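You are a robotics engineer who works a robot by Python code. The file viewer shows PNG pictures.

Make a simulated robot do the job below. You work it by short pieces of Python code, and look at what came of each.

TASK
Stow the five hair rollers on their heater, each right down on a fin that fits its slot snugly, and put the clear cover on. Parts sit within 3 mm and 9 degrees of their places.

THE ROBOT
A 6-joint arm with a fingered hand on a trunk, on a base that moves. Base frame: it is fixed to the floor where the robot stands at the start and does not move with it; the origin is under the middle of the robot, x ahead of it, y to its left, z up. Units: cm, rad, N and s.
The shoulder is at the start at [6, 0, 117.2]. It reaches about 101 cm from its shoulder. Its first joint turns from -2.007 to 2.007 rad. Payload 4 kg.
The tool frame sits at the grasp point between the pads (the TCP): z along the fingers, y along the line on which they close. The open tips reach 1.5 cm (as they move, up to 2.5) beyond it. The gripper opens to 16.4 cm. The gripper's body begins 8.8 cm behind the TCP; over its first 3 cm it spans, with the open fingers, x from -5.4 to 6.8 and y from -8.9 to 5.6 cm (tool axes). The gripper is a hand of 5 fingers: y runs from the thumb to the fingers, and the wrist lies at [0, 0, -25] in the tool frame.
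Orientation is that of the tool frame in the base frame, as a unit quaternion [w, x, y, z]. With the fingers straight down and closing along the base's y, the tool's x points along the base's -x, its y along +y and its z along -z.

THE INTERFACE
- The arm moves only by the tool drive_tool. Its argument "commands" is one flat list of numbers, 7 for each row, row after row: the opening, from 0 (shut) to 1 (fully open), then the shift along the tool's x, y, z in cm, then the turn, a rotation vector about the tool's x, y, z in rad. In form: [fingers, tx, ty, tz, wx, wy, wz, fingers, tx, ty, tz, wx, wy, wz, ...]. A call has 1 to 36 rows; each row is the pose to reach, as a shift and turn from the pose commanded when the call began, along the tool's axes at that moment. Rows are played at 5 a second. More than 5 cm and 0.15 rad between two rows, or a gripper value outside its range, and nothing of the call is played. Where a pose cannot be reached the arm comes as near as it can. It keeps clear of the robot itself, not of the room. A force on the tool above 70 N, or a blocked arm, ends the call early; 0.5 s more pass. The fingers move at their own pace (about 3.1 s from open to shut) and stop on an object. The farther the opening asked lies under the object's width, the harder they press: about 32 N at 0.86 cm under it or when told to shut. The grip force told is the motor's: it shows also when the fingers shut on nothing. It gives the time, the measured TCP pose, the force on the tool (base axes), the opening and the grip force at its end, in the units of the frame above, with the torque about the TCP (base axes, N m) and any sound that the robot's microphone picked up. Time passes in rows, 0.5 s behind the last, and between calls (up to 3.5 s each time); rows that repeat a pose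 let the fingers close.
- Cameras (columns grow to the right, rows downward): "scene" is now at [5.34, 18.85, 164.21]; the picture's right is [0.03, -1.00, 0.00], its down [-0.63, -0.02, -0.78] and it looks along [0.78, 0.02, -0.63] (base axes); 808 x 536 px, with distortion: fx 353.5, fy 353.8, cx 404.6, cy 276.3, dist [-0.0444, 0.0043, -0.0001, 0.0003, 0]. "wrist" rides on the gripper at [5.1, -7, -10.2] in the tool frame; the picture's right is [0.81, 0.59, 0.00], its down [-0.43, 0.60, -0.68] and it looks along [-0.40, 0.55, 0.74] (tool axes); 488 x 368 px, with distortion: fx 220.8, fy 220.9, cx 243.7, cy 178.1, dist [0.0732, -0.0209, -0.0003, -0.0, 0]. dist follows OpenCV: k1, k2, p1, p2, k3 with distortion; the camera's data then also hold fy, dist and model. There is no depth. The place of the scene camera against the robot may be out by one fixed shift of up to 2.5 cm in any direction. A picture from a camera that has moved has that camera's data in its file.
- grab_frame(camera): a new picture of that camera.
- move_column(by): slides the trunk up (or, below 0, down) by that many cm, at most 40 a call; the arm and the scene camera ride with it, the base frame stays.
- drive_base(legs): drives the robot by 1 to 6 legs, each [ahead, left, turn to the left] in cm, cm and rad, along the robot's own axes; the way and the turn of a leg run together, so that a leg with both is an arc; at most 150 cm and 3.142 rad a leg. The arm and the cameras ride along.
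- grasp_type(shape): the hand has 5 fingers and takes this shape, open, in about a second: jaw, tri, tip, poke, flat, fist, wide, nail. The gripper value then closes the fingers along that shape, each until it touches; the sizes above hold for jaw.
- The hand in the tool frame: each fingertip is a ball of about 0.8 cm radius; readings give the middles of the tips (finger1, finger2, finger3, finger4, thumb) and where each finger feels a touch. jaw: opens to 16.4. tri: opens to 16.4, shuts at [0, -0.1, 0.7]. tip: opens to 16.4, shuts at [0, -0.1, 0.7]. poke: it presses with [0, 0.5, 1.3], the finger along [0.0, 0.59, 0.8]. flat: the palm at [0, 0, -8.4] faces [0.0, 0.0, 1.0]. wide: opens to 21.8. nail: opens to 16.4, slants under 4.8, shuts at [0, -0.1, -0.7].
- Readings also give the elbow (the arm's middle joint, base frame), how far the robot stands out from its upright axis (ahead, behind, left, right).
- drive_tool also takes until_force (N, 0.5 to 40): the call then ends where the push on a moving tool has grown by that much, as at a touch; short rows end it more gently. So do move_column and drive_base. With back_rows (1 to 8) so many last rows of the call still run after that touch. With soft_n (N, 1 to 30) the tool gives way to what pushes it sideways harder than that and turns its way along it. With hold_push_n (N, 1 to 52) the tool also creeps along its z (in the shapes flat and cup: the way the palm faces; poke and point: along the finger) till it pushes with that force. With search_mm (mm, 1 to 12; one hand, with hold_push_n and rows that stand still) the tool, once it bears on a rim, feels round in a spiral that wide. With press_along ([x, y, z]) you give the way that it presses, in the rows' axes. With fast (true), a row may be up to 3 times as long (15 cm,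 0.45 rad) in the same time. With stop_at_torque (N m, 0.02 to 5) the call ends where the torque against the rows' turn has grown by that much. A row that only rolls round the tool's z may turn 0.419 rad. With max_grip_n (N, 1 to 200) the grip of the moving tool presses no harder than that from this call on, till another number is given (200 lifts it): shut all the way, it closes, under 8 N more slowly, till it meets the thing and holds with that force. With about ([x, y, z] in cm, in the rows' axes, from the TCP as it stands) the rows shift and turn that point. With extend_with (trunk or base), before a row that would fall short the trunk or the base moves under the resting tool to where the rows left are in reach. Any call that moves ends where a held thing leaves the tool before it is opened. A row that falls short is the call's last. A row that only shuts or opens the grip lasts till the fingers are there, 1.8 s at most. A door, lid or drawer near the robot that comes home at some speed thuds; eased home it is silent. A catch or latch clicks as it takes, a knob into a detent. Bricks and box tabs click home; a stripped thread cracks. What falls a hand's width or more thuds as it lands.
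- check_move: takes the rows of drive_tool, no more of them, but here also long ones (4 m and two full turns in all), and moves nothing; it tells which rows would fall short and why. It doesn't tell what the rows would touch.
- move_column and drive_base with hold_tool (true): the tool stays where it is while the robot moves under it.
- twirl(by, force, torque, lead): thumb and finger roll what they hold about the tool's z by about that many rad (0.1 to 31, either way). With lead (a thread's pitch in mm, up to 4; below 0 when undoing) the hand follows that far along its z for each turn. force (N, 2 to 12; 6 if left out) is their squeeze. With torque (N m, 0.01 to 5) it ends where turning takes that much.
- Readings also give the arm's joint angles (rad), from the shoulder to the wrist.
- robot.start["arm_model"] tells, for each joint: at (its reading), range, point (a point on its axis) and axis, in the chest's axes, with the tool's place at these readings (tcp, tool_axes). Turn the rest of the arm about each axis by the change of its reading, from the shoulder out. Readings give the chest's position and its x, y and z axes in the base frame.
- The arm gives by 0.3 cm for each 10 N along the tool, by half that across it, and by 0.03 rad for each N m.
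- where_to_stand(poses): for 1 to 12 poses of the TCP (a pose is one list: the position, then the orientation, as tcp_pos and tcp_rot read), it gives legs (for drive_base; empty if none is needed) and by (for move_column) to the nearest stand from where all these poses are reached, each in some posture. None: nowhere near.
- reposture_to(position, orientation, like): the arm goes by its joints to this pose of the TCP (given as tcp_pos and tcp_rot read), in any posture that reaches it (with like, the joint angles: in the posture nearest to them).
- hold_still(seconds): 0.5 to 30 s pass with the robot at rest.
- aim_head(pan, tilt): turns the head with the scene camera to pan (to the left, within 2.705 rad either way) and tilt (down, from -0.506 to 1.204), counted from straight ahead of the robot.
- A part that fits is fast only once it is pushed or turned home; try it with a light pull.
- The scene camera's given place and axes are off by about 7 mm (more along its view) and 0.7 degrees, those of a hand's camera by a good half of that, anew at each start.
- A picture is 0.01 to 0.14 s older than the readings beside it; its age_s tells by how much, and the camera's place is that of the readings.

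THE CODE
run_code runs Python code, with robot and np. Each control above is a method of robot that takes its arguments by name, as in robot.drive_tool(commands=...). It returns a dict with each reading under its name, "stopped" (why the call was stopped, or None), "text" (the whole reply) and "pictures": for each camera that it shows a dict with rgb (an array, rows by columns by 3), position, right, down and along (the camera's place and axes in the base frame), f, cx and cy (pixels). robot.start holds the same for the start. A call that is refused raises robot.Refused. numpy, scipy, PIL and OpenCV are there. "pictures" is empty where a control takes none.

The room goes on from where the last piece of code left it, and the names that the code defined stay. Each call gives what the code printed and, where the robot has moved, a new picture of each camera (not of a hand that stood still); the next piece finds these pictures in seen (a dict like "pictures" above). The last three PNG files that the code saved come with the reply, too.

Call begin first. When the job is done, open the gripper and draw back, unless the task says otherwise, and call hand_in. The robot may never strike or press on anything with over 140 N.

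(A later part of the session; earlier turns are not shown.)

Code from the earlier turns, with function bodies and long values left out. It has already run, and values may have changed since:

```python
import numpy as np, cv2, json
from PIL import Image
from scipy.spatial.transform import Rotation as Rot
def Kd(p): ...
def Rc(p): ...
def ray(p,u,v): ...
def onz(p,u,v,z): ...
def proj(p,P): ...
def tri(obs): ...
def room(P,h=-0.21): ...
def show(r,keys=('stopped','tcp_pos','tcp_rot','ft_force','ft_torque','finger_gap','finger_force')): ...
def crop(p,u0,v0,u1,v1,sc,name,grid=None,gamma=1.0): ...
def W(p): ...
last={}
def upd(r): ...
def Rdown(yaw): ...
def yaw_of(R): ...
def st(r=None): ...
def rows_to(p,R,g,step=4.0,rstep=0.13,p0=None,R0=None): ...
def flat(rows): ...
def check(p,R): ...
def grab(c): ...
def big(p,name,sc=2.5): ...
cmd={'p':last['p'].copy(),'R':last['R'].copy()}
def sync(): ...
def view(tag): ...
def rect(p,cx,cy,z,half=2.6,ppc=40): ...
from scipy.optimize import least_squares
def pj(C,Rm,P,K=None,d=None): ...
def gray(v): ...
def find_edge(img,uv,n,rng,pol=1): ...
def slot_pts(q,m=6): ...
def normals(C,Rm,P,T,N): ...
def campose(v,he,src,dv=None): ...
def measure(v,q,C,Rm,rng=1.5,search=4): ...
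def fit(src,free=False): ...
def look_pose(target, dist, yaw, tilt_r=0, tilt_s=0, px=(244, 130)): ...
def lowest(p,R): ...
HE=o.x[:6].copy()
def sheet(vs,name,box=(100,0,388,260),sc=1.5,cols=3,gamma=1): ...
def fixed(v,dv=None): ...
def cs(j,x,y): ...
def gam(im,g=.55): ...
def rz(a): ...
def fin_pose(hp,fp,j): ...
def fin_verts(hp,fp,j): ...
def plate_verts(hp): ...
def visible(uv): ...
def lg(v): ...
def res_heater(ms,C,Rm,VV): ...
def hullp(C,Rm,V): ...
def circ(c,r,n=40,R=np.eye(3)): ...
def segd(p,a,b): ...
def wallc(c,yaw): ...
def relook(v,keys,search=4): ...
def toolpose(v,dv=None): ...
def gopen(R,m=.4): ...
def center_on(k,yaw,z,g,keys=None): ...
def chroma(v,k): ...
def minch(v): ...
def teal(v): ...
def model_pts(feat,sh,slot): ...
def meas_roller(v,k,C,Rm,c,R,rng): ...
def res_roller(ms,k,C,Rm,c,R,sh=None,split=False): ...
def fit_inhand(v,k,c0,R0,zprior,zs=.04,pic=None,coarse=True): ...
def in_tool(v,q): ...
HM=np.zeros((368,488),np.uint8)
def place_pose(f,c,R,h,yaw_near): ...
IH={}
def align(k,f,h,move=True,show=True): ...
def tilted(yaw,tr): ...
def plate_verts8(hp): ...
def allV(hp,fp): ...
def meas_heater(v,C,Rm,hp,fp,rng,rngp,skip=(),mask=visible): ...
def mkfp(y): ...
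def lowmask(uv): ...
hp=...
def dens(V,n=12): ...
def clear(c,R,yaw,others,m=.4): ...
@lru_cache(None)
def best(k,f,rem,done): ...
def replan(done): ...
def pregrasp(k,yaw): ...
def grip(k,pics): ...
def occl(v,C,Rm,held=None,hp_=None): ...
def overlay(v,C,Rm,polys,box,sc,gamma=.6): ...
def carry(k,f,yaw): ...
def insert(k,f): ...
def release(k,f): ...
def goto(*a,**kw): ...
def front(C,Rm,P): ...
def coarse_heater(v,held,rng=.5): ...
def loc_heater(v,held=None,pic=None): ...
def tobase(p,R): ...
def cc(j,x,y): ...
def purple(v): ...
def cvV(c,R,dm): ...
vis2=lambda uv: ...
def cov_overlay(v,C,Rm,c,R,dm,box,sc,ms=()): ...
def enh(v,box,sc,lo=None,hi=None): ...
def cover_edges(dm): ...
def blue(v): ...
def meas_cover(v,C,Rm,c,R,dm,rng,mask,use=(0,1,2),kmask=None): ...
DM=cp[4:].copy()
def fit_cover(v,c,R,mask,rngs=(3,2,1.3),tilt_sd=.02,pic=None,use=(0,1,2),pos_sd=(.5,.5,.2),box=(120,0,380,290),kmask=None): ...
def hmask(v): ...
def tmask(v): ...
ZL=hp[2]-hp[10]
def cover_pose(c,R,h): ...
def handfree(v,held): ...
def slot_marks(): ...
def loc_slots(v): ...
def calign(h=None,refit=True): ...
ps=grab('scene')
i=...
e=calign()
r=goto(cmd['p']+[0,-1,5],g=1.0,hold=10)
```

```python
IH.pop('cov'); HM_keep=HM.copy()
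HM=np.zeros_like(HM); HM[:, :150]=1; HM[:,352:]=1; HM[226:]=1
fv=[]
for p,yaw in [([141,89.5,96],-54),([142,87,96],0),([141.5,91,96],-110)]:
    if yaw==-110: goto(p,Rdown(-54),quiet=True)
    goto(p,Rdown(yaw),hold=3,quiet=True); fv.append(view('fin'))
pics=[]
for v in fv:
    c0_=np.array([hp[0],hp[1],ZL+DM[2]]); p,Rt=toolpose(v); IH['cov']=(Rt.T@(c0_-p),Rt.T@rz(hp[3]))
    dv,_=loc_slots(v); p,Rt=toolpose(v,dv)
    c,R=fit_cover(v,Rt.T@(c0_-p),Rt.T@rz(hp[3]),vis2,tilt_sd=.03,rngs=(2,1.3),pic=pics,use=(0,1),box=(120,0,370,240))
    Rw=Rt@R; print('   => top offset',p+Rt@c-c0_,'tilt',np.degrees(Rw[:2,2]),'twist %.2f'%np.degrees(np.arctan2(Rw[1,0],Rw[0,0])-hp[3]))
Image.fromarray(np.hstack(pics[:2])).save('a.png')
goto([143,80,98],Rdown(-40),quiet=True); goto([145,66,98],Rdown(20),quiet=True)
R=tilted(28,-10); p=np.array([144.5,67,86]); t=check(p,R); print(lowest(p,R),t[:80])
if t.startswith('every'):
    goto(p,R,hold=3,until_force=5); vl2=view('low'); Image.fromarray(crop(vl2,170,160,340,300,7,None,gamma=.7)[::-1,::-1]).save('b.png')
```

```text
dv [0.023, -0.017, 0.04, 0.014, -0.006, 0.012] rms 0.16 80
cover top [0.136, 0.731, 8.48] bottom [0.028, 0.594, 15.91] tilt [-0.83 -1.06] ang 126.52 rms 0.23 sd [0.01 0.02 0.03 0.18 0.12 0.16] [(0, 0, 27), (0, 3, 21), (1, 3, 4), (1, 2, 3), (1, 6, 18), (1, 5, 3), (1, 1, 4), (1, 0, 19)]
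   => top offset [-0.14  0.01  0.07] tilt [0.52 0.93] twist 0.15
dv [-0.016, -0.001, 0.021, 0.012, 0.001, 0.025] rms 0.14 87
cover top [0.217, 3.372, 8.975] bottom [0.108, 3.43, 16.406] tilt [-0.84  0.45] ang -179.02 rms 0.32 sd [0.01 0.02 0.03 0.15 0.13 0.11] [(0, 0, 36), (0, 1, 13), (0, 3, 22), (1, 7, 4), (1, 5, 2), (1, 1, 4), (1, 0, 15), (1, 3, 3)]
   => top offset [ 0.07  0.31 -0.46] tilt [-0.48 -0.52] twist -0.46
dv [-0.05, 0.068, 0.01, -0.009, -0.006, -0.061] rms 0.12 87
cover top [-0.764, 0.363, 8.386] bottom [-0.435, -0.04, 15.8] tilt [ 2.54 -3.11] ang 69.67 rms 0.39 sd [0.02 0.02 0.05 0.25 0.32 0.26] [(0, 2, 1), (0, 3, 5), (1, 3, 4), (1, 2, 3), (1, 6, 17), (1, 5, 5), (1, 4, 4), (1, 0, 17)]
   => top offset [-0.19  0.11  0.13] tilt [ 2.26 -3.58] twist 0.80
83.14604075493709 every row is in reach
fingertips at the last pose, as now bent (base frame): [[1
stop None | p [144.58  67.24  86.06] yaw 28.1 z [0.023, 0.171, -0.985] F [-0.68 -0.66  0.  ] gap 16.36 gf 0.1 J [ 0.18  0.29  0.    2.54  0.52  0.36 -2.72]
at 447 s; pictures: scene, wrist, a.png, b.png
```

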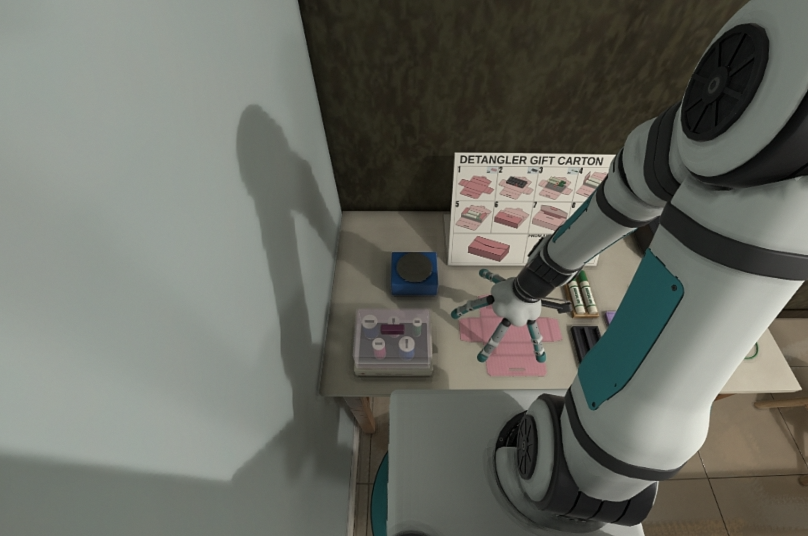

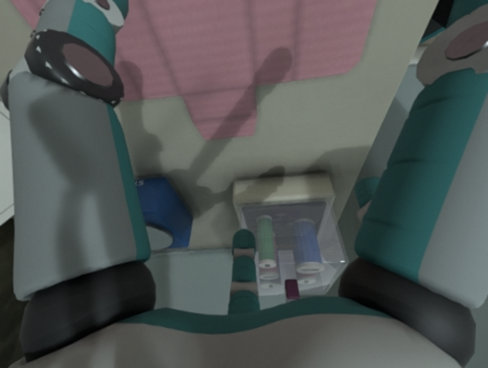

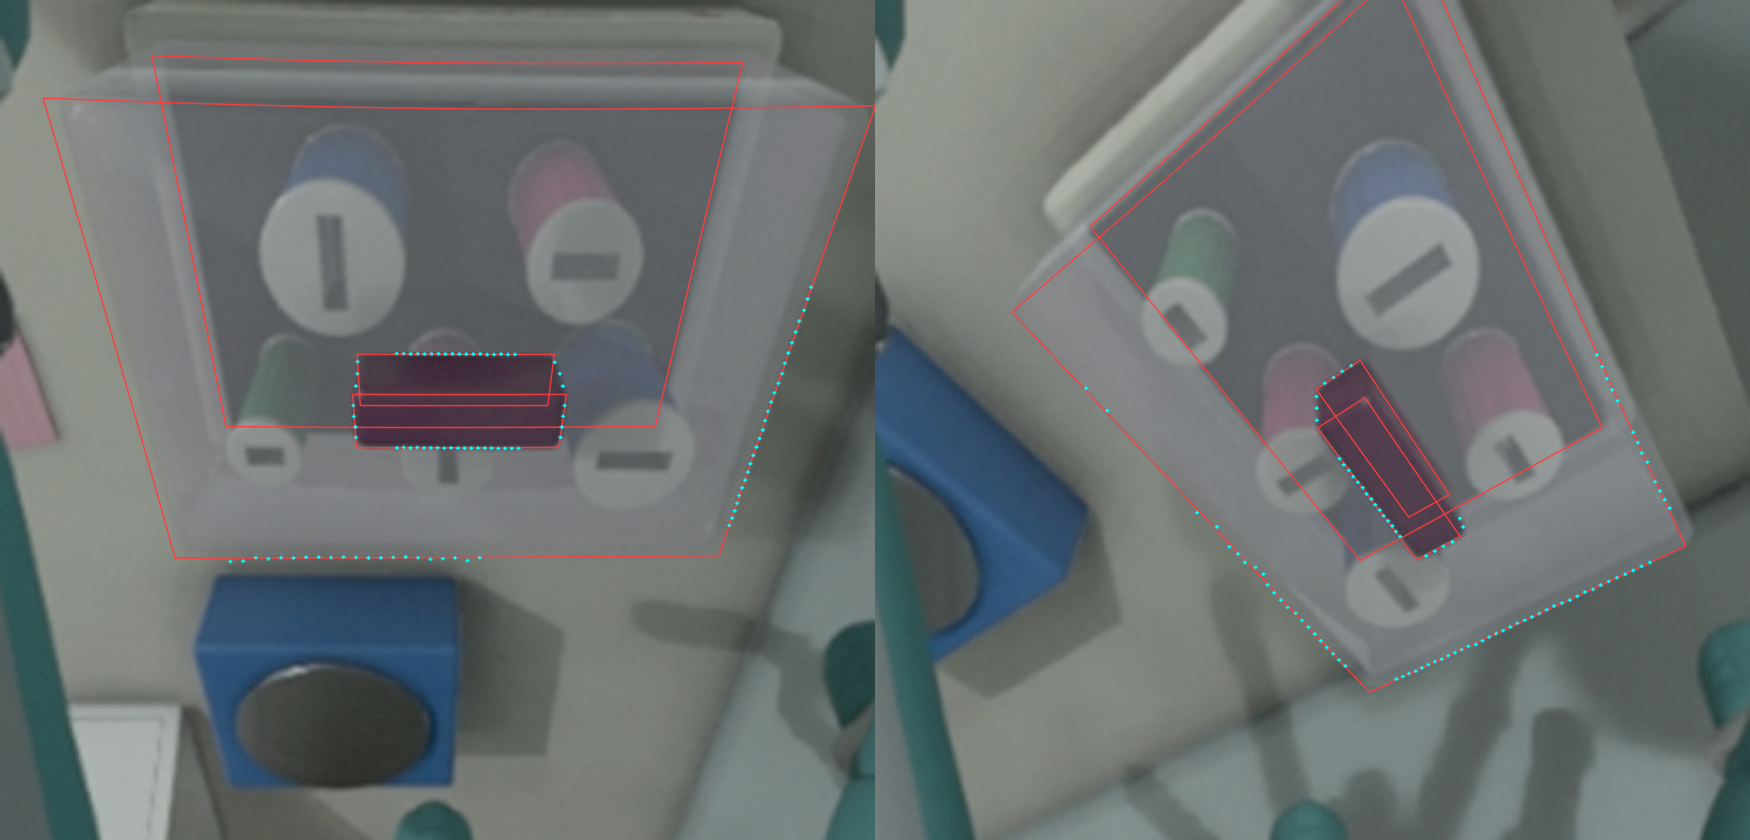

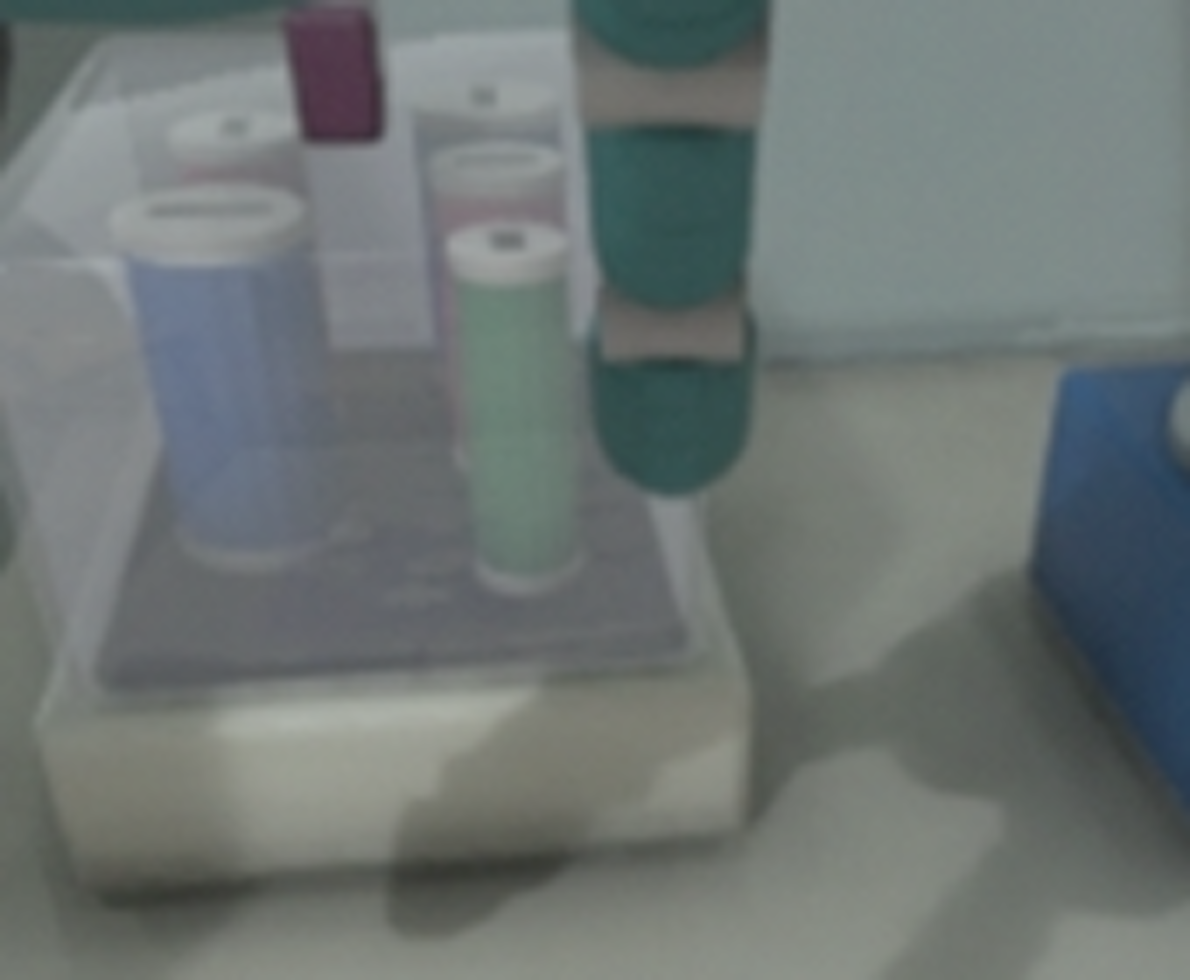

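```python
c0_=np.array([hp[0],hp[1],ZL+DM[2]]); cams=[]
for v in fv:
    p,Rt=toolpose(v); IH['cov']=(Rt.T@(c0_-p),Rt.T@rz(hp[3])); dv,_=loc_slots(v); cams.append(campose(v,HE,'cam',dv))
x=np.zeros(6); un=lambda x:(c0_+x[:3],Rot.from_rotvec(x[3:]).as_matrix()@rz(hp[3]))
for rng in (2.5,1.5,1.2):
    M=[meas_cover(v,*cam,*un(x),DM,rng,vis2,use=(0,1)) for v,cam in zip(fv,cams)]
    o=least_squares(lambda x:np.concatenate([res_heater(m,*cam,cvV(*un(x),DM)) for m,cam in zip(M,cams)]),x,loss='soft_l1',f_scale=.3,x_scale=[.1,.1,.1,.005,.005,.005]); x=o.x
print('cover offset cm',x[:3],'rot deg',np.degrees(x[3:]),'rms',np.std(o.fun))
goto([145,66,98],Rdown(10),quiet=True)
r=upd(robot.move_column(by=8)); sync()
goto([148,55,108],Rdown(0))
ps=grab('scene'); crop(ps,330,270,480,400,7,'a.png')
```

```text
dv [0.023, -0.017, 0.04, 0.014, -0.006, 0.012] rms 0.16 80
dv [-0.016, -0.001, 0.021, 0.012, 0.001, 0.025] rms 0.14 87
dv [-0.05, 0.068, 0.01, -0.009, -0.006, -0.061] rms 0.12 87
cover offset cm [-0.18 -0.    0.15] rot deg [-1.39  0.71  0.21] rms 0.38534125581616807
stop None | p [147.91  54.71 108.08] yaw -0.0 z [0.004, -0.002, -1.0] F [-0.78 -0.17 -0.4 ] gap 16.36 gf 0.1 J [ 0.38  0.02  0.    2.33  0.    0.79 -1.96]
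at 452 s; pictures: scene, wrist, a.png
```

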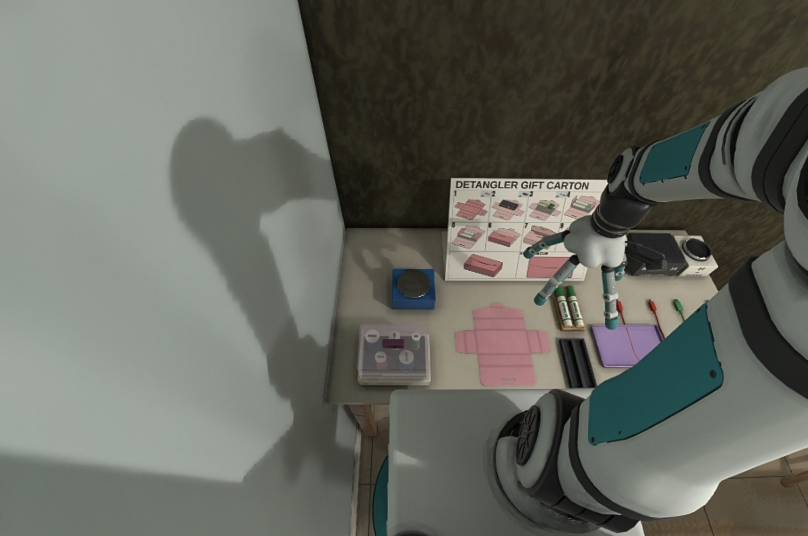

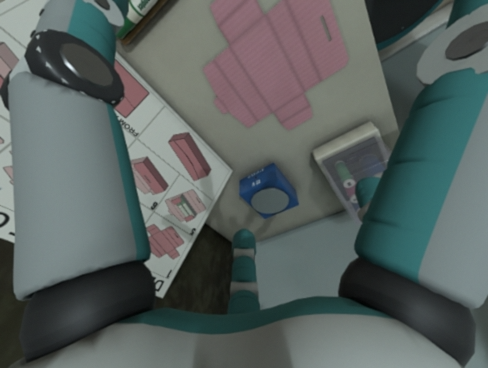

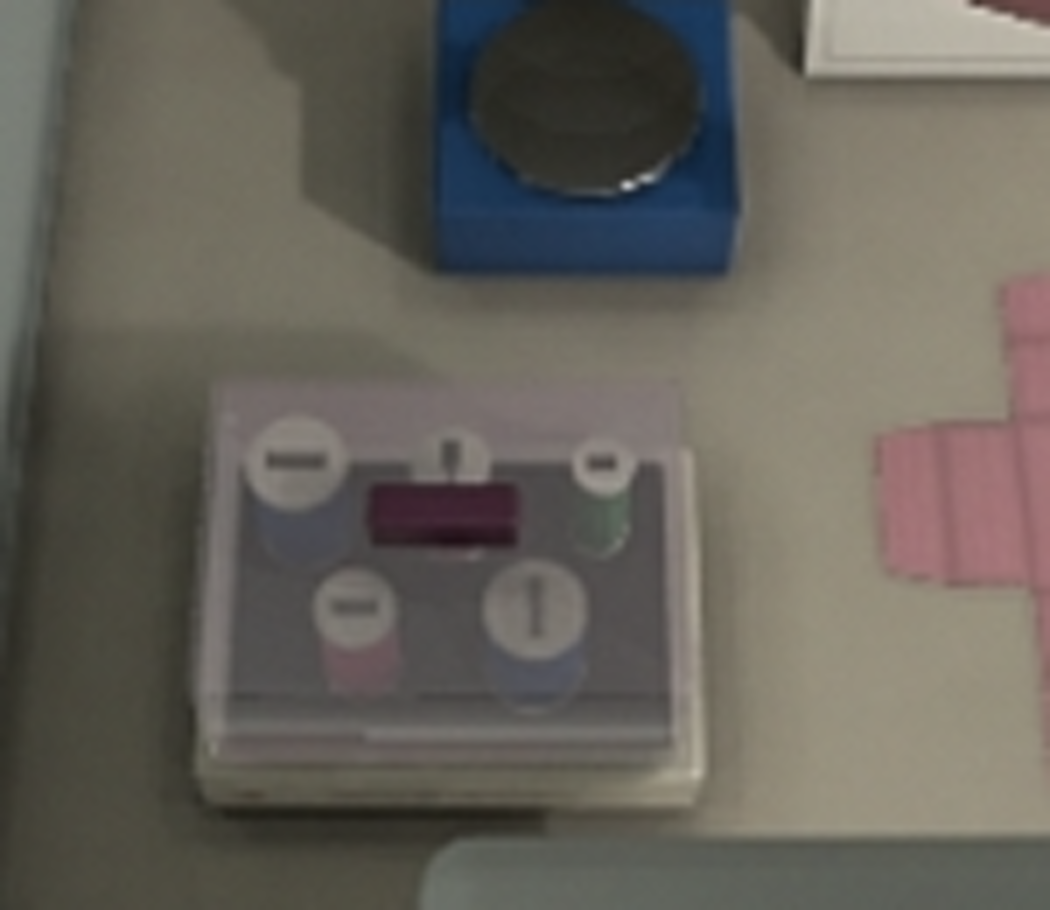

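```python
def knobfit(vs,cams,c0_,R0_):
    x=np.zeros(4); un=lambda x:(c0_+x[:3],rz(x[3])@R0_)
    for rng in (2.5,1.5,1.2):
        M=[meas_cover(v,*cam,*un(x),DM,rng,vis2,use=(1,)) for v,cam in zip(vs,cams)]
        o=least_squares(lambda x:np.concatenate([res_heater(m,*cam,cvV(*un(x),DM)) for m,cam in zip(M,cams)]),x,loss='soft_l1',f_scale=.3,x_scale=[.1,.1,.1,.005]); x=o.x
    print('handle offset',np.round(x[:3],3).tolist(),'twist %.2f'%np.degrees(x[3]),'rms %.2f'%np.std(o.fun),len(o.fun))
knobfit(fv,cams,c0_,rz(hp[3]))
C,Rm=campose(vl2,HE,'cam'); box=(225,170,350,300); sc=9
S=np.array([[1,1],[-1,1],[-1,-1],[1,-1]]); ob=np.c_[S*[5.7,8.3],np.zeros(4)]@rz(hp[3]).T+[hp[0],hp[1],ZL]
VV=cvV(c0_,rz(hp[3]),DM)
a=enh(vl2,box,sc,25,130); b=overlay(vl2,C,Rm,[ob,VV[0][:4],VV[1][:4],VV[1][4:]],box,sc)
Image.fromarray(np.hstack([a[::-1,::-1],b[::-1,::-1]])).save('c.png')
```

```text
handle offset [-0.146, 0.039, 0.097] twist 0.08 rms 0.39 147
at 452 s; pictures: none, as the robot has not moved
```

View /workdir/runs/start0/c.png

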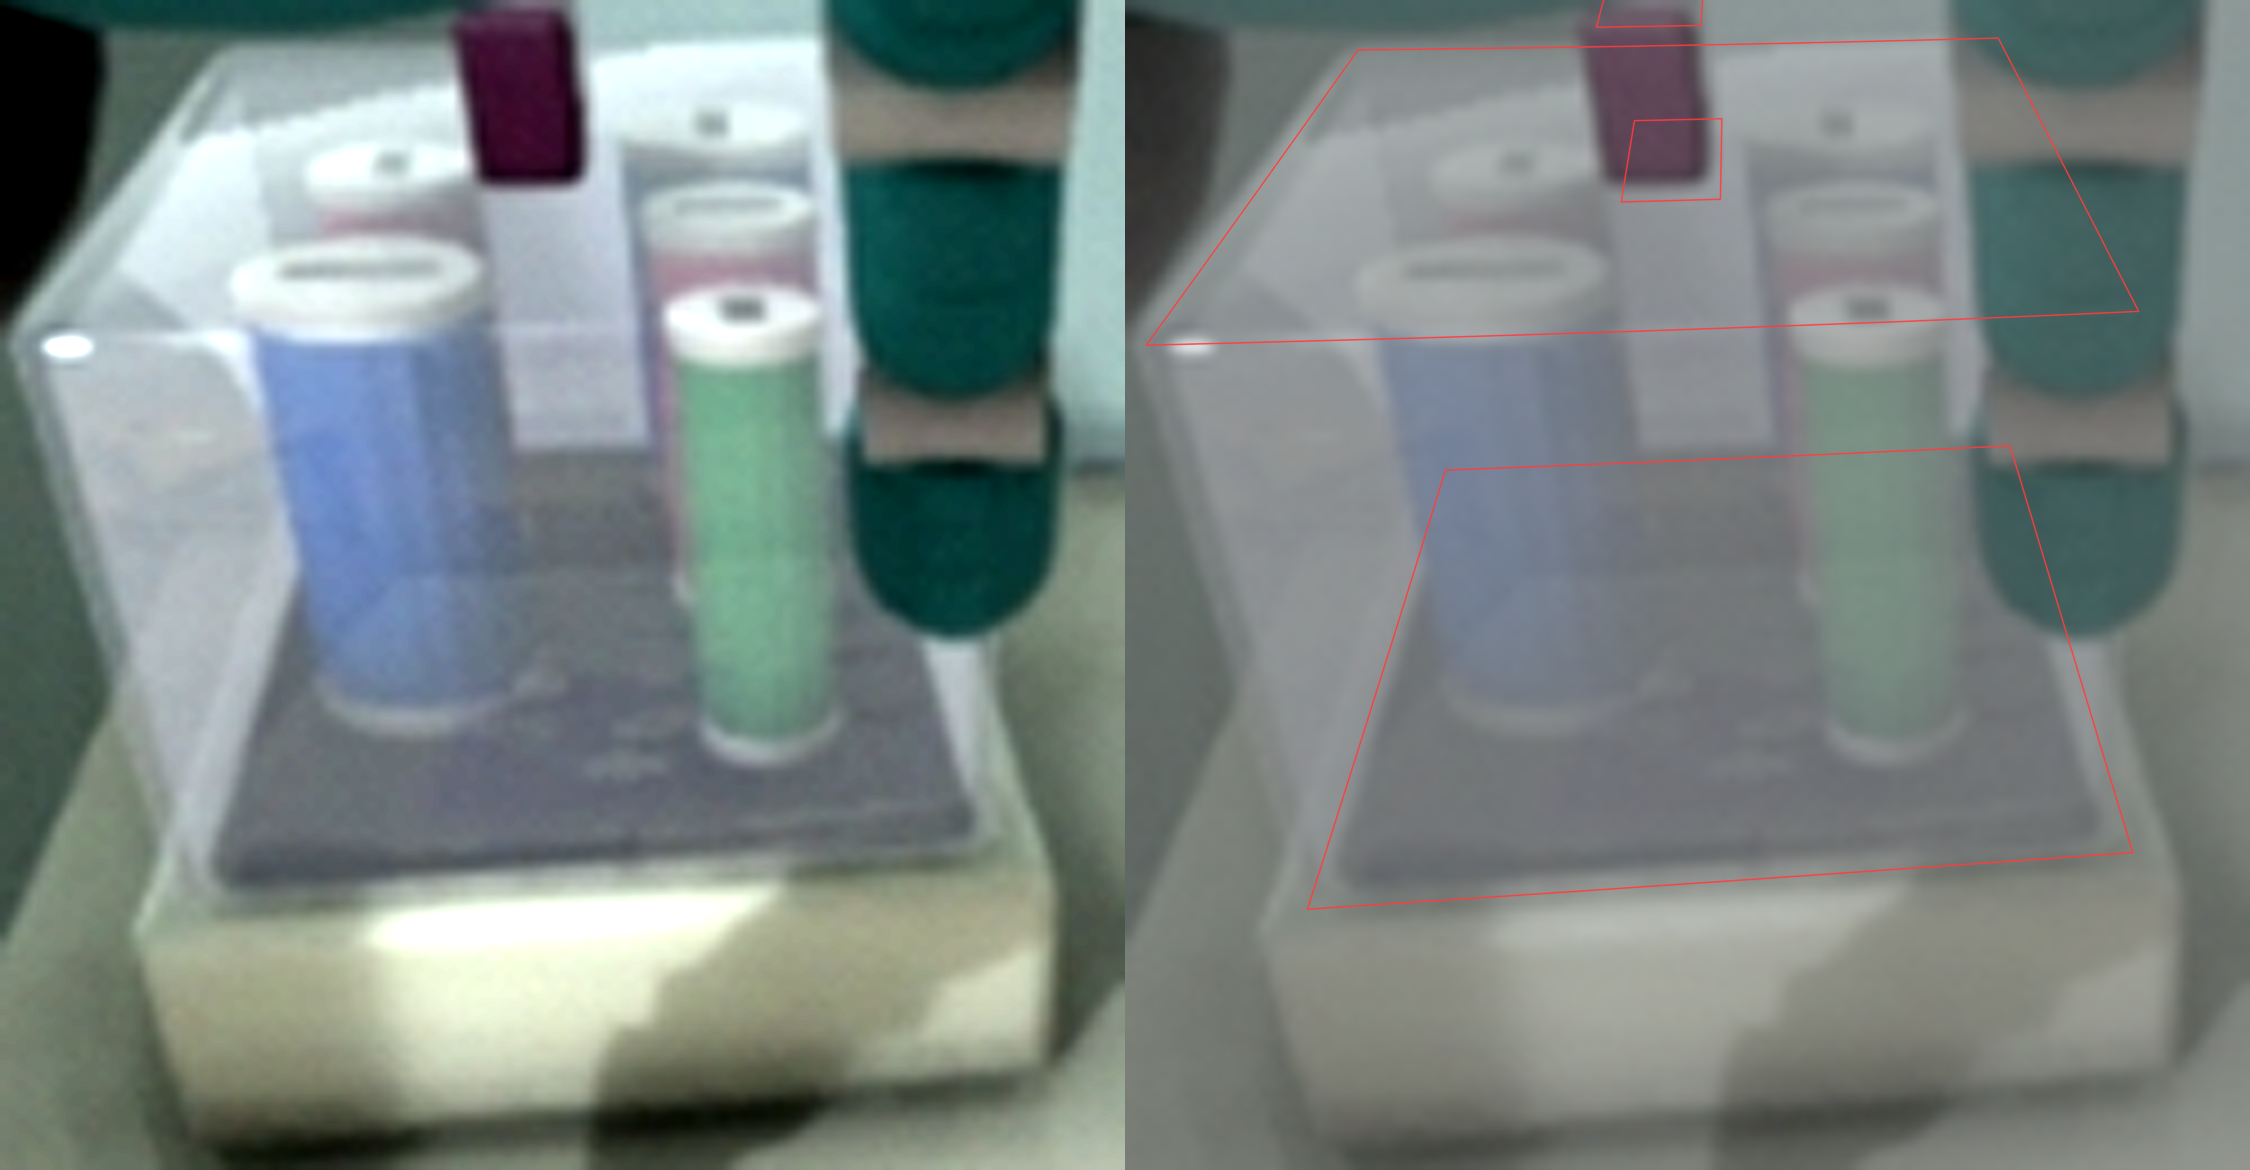

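```python
HM=HM_keep
goto([144,70,102],Rdown(-60),g=.25,quiet=True); goto([141.8,90.1,98],Rdown(-90.4),quiet=True)
r=goto([141.8,90.1,90.2],Rdown(-90.4),step=1.5,hold=4,until_force=3)
v=view('cov'); p,Rt=toolpose(v); IH['cov']=(Rt.T@(c0_-p),Rt.T@rz(hp[3]))
IH['cov']=fit_cover(v,*IH['cov'],hmask(v),tilt_sd=.02,rngs=(3,2,1.3),kmask=tmask(v))
e=calign()
```

```text
stop None | p [141.85  90.07  90.16] yaw -90.5 z [-0.001, -0.002, -1.0] F [-0.03  0.61 -0.8 ] gap 4.03 gf 0.0 J [-0.68  0.48  0.    2.37  0.    0.29  0.68]
cover top [0.001, -0.164, 2.618] bottom [0.022, -0.045, 10.049] tilt [0.16 0.92] ang 89.91 rms 0.29 sd [0.   0.01 0.02 0.11 0.06 0.11] [(0, 0, 8), (0, 4, 26), (0, 3, 3), (0, 7, 7), (1, 3, 6), (1, 2, 6), (1, 6, 23), (1, 5, 6), (1, 4, 6), (1, 0, 24)]
cover top [0.001, -0.162, 2.617] bottom [0.022, -0.035, 10.048] tilt [0.16 0.98] ang 89.92 rms 0.29 sd [0.   0.01 0.01 0.09 0.05 0.1 ] [(0, 0, 8), (0, 4, 27), (0, 3, 2), (0, 7, 7), (1, 3, 6), (1, 2, 5), (1, 6, 23), (1, 5, 6), (1, 4, 6), (1, 0, 24)]
dv [0.05, -0.013, 0.052, -0.006, 0.001, 0.013] rms 0.24 57
cover bottom - ledge centre [0.03, 0.051, -0.008] tilt [-0.81 -0.1 ] twist 0.05
at 461 s; pictures: scene, wrist, a.png
```

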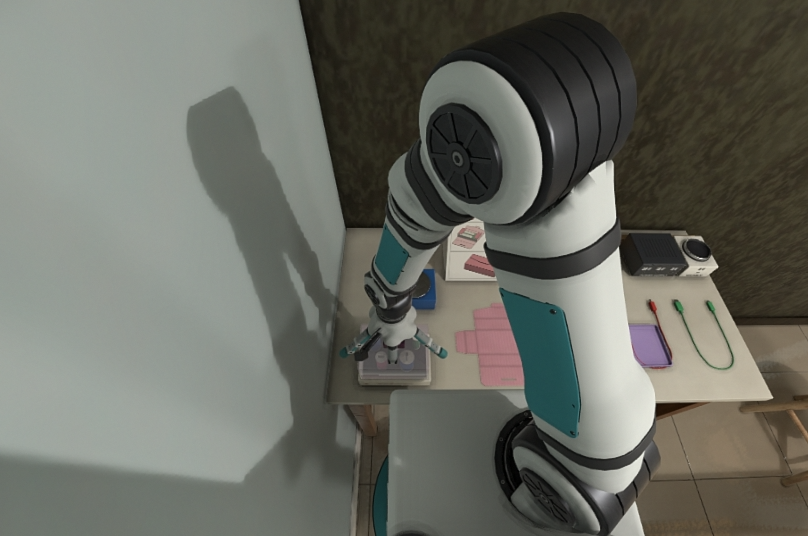

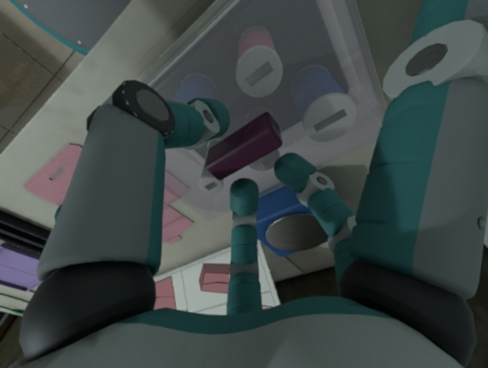

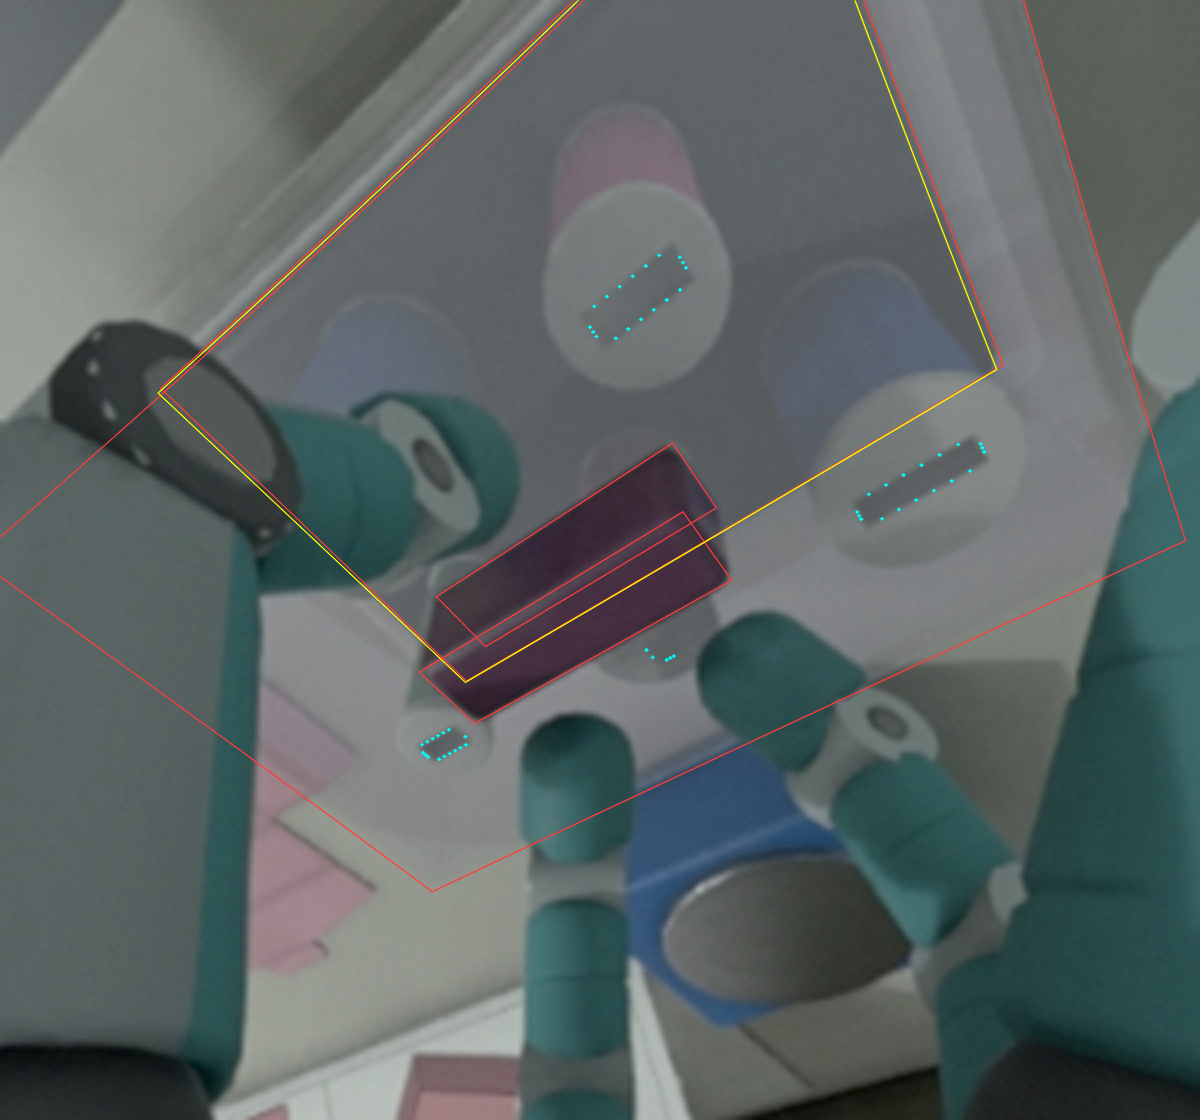

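```python
r=goto(cmd['p']+[0,0,9],step=1.5,hold=1,until_force=4)
goto([144,68,105],Rdown(-50),g=1.0,quiet=True); goto([146,52,108],Rdown(-10),hold=6)
ps=grab('scene'); crop(ps,320,160,808,420,3,'a.png')
```

```text
stop None | p [141.68  90.04  99.35] yaw -90.5 z [-0.001, -0.002, -1.0] F [ 0.12 -0.08  0.3 ] gap 4.03 gf 0.0 J [-0.68  0.2   0.    2.4   0.    0.53  0.68]
stop None | p [145.89  52.08 107.79] yaw -10.1 z [-0.002, -0.002, -1.0] F [-0.28  0.35  0.2 ] gap 16.43 gf 0.0 J [ 0.47  0.01  0.    2.35 -0.    0.79 -1.87]
at 470 s; pictures: scene, wrist, a.png
```

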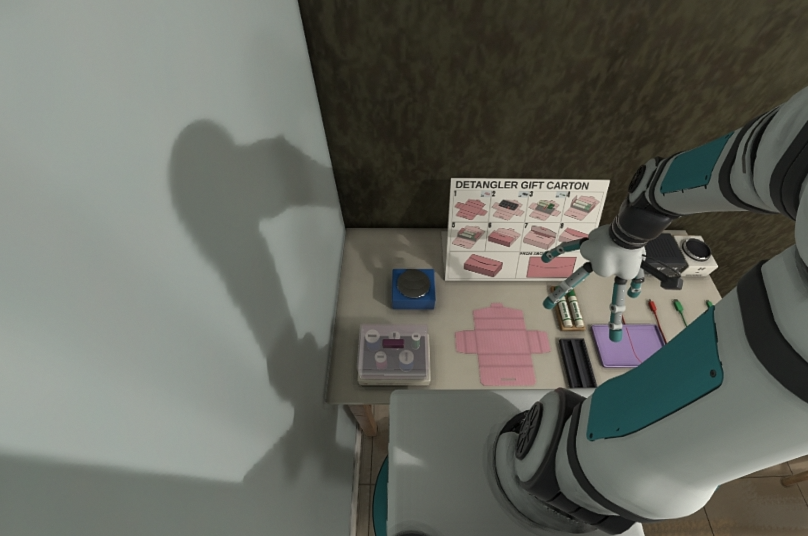

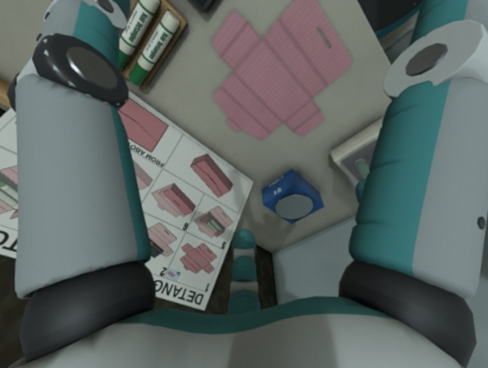

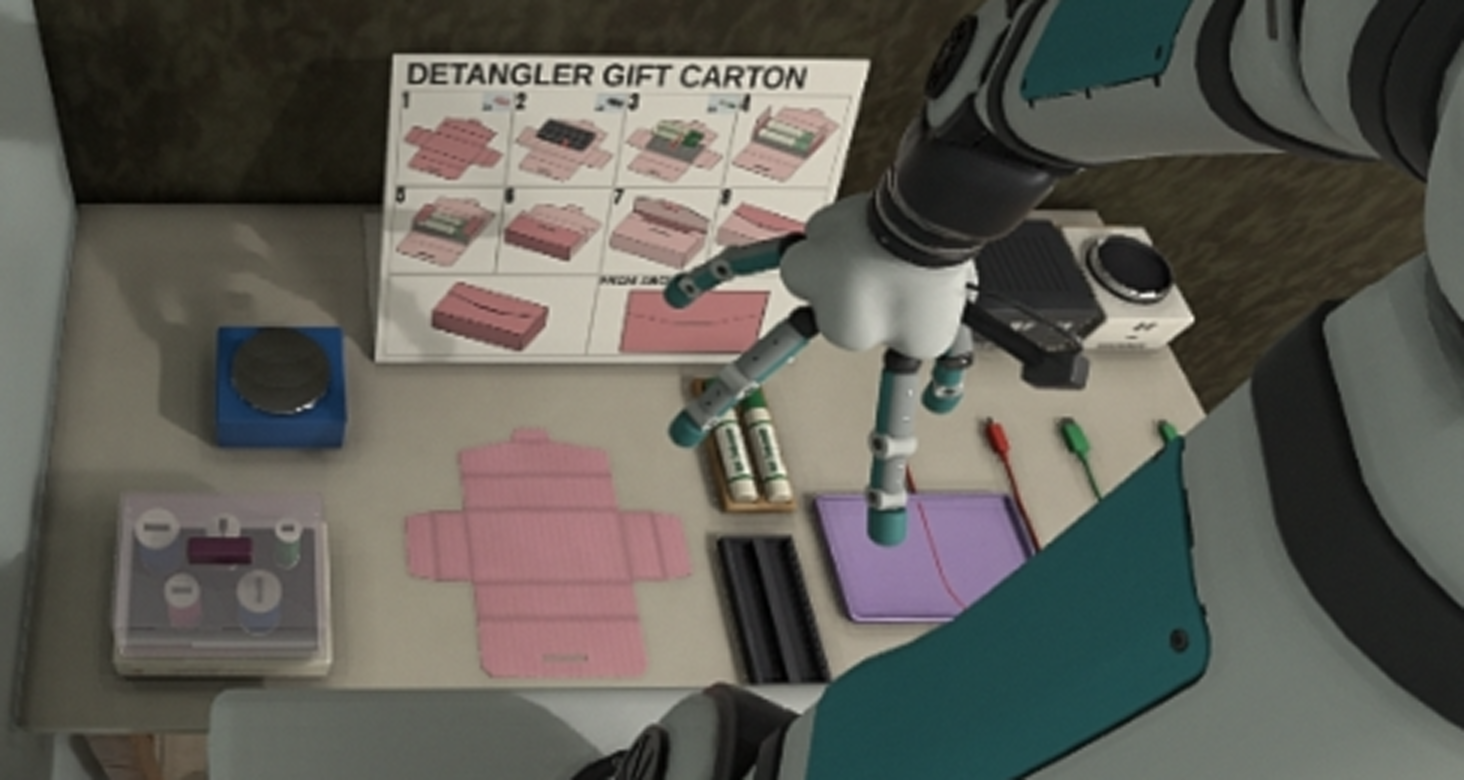

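Request:
hand_in()

```text
Handed in.
```

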